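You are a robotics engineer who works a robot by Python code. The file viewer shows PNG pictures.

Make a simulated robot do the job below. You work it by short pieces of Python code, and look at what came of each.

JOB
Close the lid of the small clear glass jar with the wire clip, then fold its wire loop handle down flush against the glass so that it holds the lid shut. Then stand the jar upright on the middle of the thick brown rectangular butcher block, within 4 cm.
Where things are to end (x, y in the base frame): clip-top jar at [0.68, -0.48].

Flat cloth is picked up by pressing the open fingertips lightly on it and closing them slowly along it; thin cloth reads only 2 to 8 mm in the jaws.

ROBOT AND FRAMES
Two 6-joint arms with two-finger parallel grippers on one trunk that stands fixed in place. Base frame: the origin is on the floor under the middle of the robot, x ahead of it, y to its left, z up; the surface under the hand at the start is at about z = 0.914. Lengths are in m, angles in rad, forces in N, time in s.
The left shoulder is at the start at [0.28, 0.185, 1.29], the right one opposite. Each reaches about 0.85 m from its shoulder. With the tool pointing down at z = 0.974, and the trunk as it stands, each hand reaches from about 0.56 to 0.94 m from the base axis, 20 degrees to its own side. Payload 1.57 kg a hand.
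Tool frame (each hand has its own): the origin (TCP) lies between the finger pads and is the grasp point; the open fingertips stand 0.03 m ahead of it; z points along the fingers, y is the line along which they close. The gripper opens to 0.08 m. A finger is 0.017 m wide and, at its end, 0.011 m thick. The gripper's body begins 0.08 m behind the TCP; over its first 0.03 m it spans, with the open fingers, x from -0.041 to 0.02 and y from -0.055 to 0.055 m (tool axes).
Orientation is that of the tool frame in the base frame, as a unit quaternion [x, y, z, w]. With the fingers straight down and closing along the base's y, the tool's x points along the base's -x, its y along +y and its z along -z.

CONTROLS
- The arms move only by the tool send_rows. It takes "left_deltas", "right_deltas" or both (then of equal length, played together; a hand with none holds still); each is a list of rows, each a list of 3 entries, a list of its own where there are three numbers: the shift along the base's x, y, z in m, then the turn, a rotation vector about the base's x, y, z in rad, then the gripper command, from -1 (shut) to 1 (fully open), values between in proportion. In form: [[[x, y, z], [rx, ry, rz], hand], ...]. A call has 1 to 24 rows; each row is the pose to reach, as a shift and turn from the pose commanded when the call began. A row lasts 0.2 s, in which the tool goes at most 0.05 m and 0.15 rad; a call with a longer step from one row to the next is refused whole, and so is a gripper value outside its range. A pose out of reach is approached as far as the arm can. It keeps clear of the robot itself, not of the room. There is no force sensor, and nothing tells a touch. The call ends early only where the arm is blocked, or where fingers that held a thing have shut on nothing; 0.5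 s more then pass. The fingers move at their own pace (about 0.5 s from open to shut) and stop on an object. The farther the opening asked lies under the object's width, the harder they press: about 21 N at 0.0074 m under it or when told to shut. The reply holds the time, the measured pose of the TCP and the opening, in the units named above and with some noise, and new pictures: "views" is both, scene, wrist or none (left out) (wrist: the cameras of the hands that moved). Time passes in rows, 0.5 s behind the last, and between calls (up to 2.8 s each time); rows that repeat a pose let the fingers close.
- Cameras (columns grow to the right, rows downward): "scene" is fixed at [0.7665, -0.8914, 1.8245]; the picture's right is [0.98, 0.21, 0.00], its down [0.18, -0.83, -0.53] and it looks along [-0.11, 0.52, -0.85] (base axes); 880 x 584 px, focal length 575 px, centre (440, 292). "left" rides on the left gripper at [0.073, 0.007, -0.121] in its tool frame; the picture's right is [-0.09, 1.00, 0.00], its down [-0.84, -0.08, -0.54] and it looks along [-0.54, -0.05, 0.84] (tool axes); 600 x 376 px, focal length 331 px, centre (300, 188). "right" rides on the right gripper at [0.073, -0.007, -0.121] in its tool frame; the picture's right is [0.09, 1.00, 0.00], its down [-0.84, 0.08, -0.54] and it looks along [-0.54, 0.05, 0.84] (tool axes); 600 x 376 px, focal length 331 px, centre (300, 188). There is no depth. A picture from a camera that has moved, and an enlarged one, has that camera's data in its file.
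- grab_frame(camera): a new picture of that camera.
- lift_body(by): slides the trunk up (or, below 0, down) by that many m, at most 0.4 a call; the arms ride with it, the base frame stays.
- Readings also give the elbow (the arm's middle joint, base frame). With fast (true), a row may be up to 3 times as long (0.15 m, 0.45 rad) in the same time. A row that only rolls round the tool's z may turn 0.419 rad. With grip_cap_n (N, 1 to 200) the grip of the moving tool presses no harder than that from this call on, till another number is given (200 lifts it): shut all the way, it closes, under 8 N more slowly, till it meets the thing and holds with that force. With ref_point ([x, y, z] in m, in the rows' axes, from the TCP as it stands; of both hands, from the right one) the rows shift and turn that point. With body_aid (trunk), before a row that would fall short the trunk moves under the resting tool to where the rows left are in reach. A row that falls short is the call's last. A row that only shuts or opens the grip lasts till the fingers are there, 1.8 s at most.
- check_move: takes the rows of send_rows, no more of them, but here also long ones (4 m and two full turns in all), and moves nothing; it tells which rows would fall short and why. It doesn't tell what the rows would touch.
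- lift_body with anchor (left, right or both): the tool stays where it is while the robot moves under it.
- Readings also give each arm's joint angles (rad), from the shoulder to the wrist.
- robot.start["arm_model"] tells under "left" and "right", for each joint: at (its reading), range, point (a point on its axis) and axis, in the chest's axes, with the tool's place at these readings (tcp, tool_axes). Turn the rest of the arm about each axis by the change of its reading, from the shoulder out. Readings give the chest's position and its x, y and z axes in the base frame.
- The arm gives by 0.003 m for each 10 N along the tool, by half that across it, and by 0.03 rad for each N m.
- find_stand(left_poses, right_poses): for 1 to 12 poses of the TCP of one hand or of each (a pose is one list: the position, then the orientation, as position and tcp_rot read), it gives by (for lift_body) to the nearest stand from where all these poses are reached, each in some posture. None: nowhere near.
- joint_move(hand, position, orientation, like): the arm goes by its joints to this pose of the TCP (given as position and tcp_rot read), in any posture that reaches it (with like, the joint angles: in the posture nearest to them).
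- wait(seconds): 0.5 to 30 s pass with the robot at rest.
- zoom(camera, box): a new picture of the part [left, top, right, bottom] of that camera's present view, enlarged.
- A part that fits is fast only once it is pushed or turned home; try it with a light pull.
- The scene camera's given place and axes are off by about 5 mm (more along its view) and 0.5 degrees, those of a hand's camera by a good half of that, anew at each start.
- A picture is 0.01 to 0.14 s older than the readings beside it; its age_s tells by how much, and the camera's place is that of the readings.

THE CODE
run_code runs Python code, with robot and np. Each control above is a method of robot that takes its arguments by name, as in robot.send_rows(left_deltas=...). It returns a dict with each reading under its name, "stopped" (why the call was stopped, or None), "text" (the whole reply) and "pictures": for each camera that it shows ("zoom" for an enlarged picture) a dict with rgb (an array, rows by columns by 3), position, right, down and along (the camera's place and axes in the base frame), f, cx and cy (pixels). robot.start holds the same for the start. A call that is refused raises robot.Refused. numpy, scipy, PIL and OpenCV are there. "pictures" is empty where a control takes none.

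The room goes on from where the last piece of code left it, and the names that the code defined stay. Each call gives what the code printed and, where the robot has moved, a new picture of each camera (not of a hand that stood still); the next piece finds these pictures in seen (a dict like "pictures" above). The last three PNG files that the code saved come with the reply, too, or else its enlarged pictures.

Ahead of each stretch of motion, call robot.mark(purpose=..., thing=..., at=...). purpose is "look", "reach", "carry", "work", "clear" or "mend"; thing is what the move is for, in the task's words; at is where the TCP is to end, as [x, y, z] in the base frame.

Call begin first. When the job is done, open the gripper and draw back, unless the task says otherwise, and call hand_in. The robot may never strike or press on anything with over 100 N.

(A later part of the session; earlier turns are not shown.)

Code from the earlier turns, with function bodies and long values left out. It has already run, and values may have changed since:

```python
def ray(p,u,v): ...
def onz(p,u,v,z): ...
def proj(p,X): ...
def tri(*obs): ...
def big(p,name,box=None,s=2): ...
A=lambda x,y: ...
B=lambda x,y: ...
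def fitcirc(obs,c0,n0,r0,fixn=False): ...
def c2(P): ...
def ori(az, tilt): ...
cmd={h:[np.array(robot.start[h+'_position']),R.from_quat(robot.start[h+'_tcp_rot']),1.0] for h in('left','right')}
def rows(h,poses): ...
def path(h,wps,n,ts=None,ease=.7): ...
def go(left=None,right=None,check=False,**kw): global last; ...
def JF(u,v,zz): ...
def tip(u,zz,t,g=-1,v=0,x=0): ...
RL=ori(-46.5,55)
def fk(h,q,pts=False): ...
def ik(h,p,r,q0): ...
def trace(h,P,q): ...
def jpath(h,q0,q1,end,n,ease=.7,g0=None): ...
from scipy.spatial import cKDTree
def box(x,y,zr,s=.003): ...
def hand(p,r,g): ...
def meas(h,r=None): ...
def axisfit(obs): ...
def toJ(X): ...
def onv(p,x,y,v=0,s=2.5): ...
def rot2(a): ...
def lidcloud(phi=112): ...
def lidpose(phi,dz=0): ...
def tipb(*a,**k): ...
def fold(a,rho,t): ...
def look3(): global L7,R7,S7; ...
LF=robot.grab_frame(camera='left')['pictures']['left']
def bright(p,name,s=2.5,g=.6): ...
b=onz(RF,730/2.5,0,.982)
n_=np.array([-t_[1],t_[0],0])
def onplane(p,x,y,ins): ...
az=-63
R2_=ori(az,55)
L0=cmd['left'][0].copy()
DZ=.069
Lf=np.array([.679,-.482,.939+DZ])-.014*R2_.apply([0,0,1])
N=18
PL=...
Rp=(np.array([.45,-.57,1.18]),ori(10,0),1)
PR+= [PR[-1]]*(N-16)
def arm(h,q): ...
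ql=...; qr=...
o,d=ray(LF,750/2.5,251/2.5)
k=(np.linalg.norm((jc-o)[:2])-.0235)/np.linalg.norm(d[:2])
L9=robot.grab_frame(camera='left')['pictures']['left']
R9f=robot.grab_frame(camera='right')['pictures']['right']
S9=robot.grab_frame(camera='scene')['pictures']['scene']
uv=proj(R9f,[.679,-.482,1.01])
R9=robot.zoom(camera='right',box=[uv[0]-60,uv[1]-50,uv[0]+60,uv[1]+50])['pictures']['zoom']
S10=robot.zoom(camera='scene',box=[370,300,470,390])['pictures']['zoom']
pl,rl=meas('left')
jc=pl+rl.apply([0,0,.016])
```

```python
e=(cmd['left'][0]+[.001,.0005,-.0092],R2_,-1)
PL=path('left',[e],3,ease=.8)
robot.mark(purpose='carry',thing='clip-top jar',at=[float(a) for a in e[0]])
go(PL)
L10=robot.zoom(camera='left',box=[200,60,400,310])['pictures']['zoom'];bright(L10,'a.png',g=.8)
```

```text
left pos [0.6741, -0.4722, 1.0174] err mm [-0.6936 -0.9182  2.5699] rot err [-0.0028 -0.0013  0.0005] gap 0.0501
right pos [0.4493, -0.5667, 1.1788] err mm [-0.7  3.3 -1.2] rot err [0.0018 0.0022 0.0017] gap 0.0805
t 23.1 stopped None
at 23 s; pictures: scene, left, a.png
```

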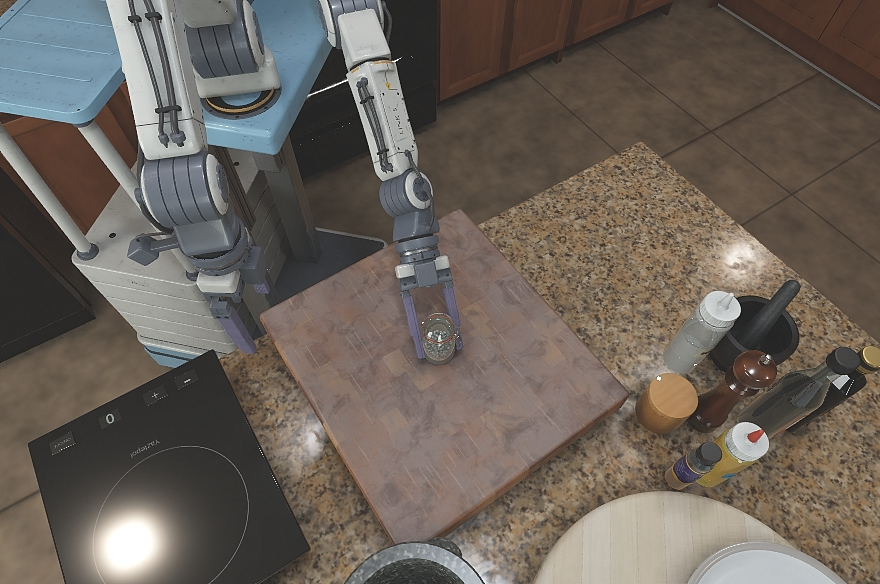

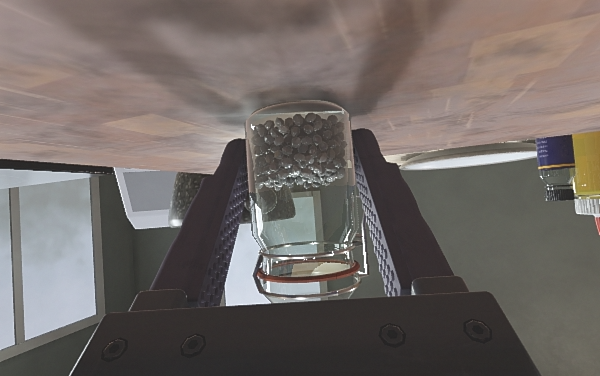

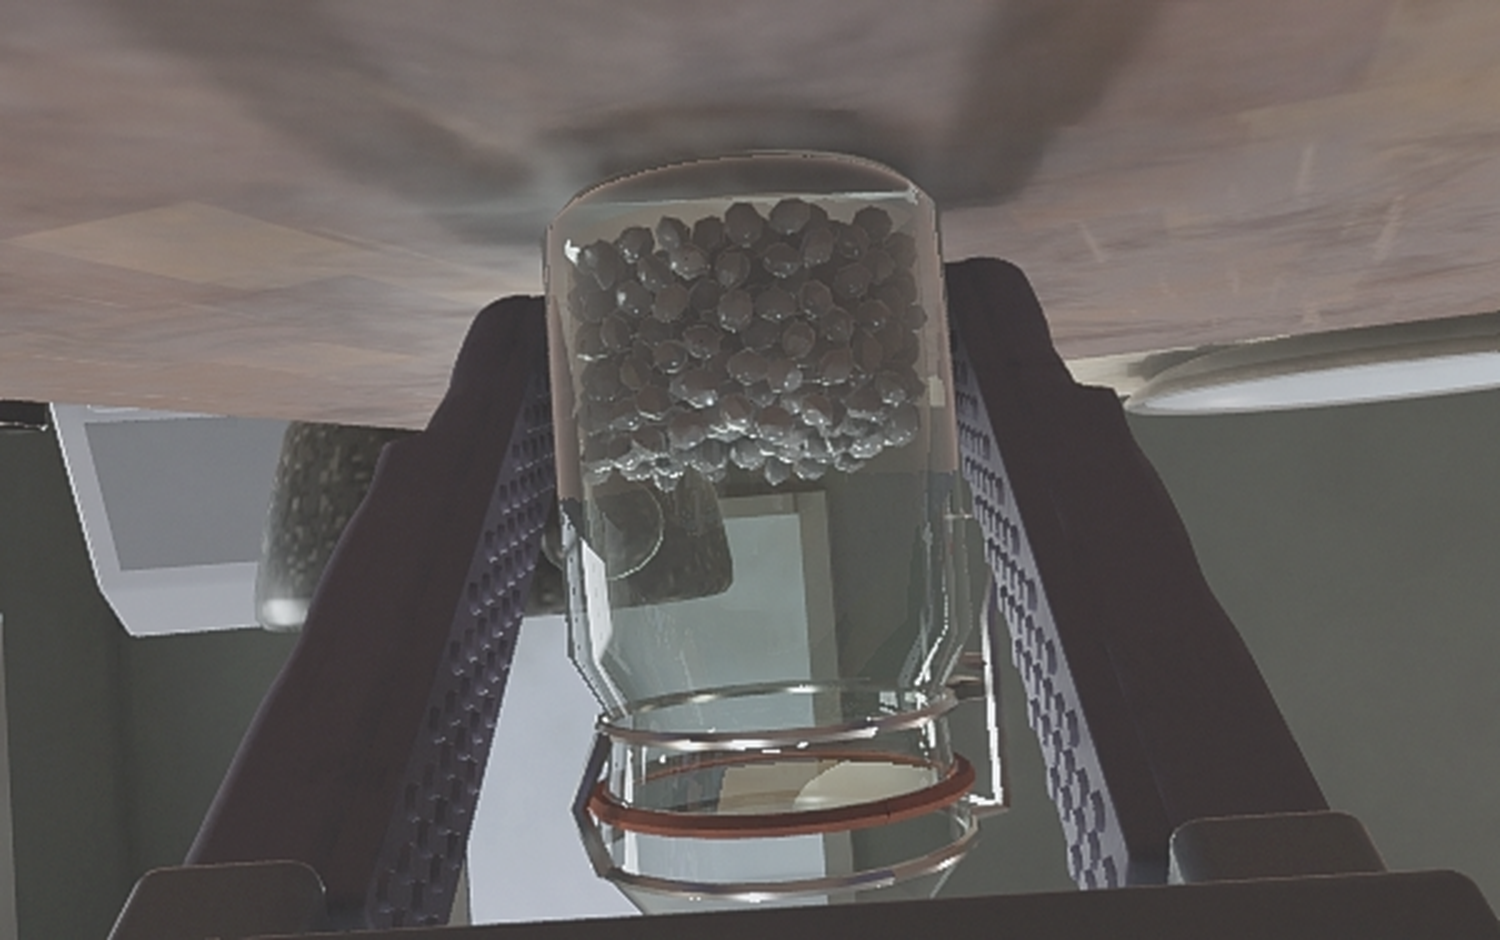

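```python
p0=cmd['left'][0]+[0,0,.002];zl2=R2_.apply([0,0,1])
s=np.arange(1,8)/7;s=.2*s+.8*(3*s*s-2*s**3)
PL=[(p0,R2_,.4),(p0,R2_,1)]+[(p0-.13*k*zl2+[0,0,.01*k*k],R2_,1) for k in s]
c=go(PL,check=True)
if c['text'].startswith('every'):
    robot.mark(purpose='clear',thing='clip-top jar',at=[float(a) for a in PL[-1][0]])
    go(PL)
    S11=robot.zoom(camera='scene',box=[395,300,485,380])['pictures']['zoom'];big(S11,'a.png',None,1.5)
    Lx=robot.grab_frame(camera='left')['pictures']['left'];uv=proj(Lx,[.68,-.484,1.03])
    L11=robot.zoom(camera='left',box=[uv[0]-80,max(0,uv[1]-70),uv[0]+80,uv[1]+70])['pictures']['zoom'];bright(L11,'b.png',g=.8)
    print(proj(S11,[.68,-.48,1.067])*1.5,proj(L11,[.68,-.48,1.067])*2.5)
```

```text
every row is in reach
left pos [0.6252, -0.3761, 1.0999] err mm [-1.2482  0.2987 -1.495 ] rot err [-0.0011 -0.0003 -0.0015] gap 0.0802
right pos [0.4495, -0.5667, 1.1787] err mm [-0.5  3.3 -1.3] rot err [0.0018 0.0022 0.0017] gap 0.0805
t 25.5 stopped None
[683.5901 268.2494] [787.1704 768.8198]
at 25 s; pictures: scene, left, a.png, b.png
```

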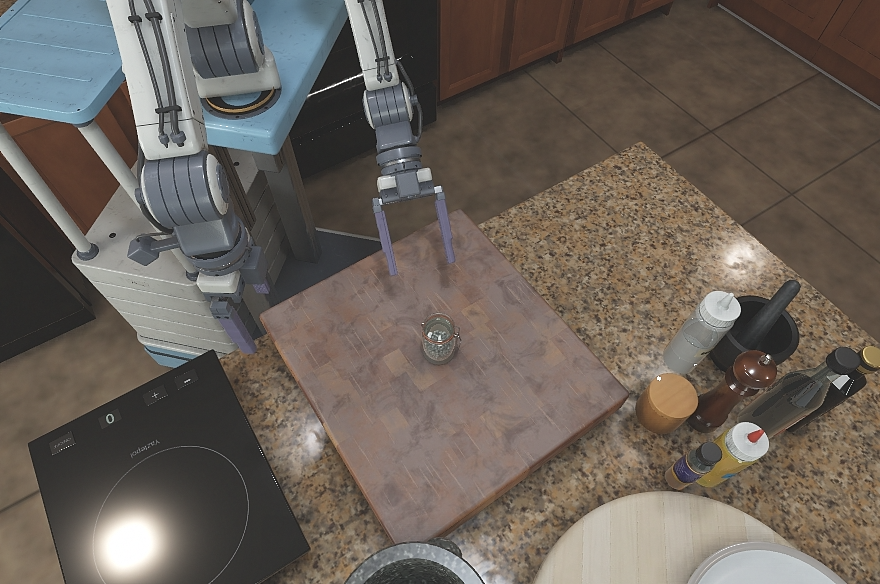

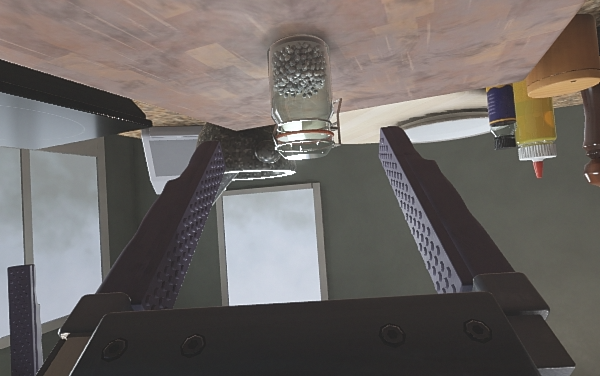

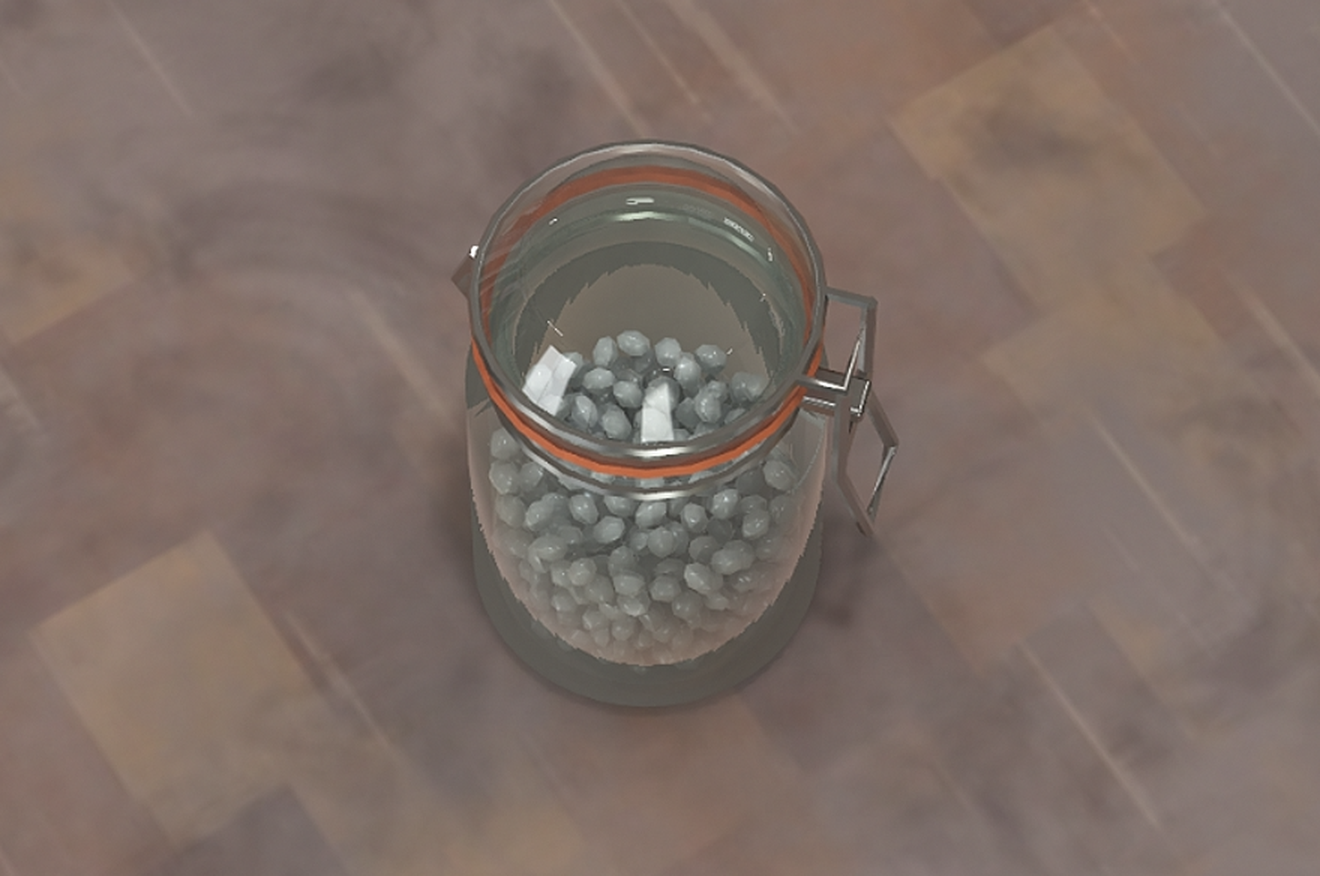

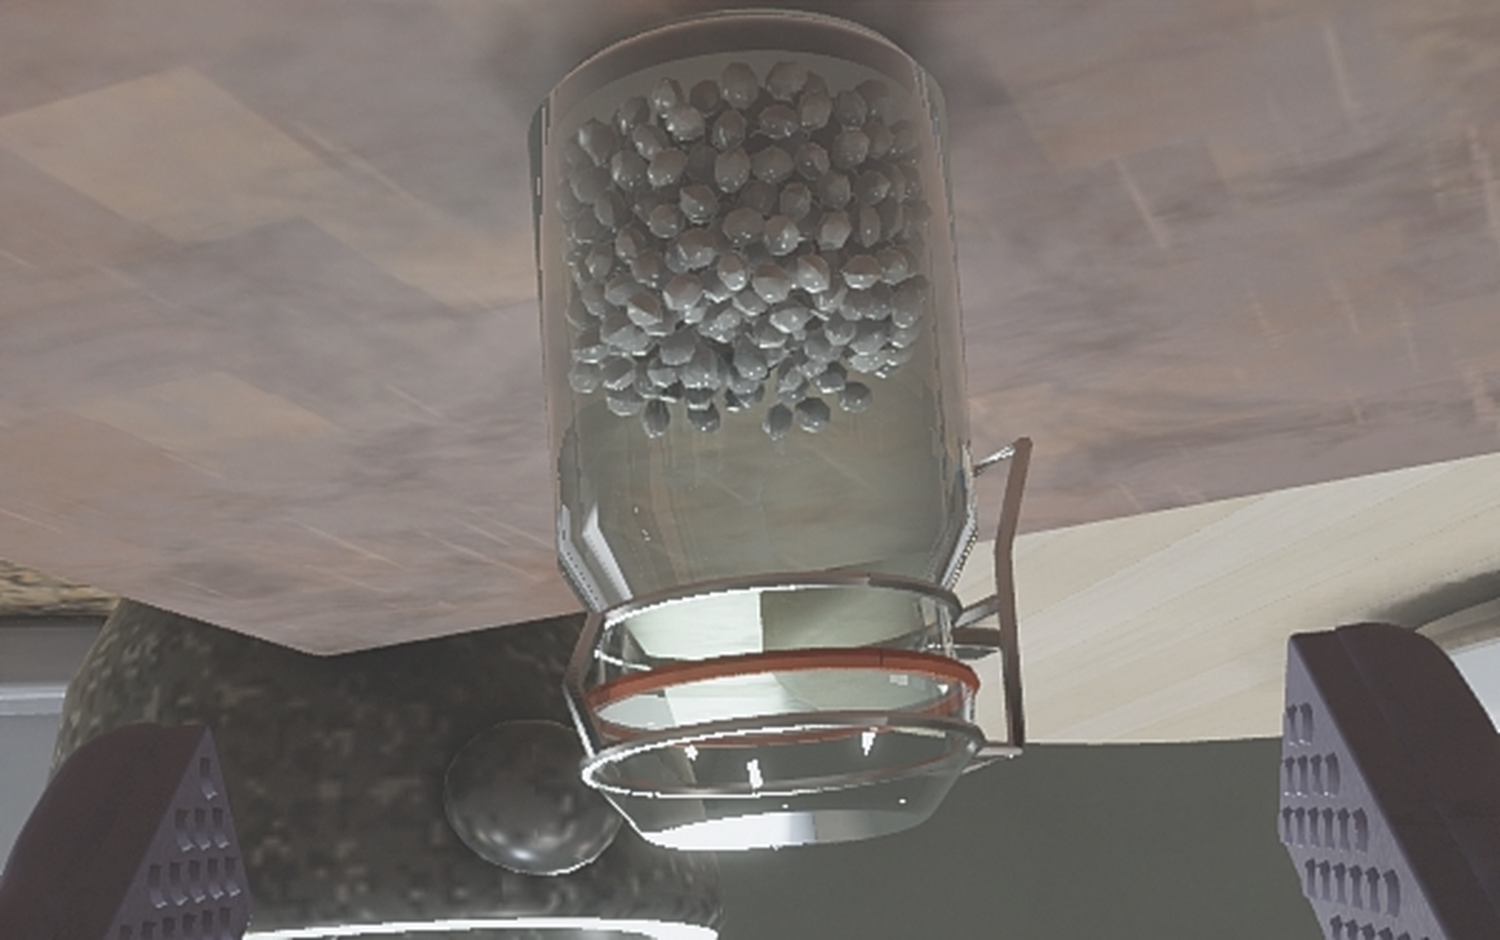

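Request:
hand_in()

```text
Handed in.
```

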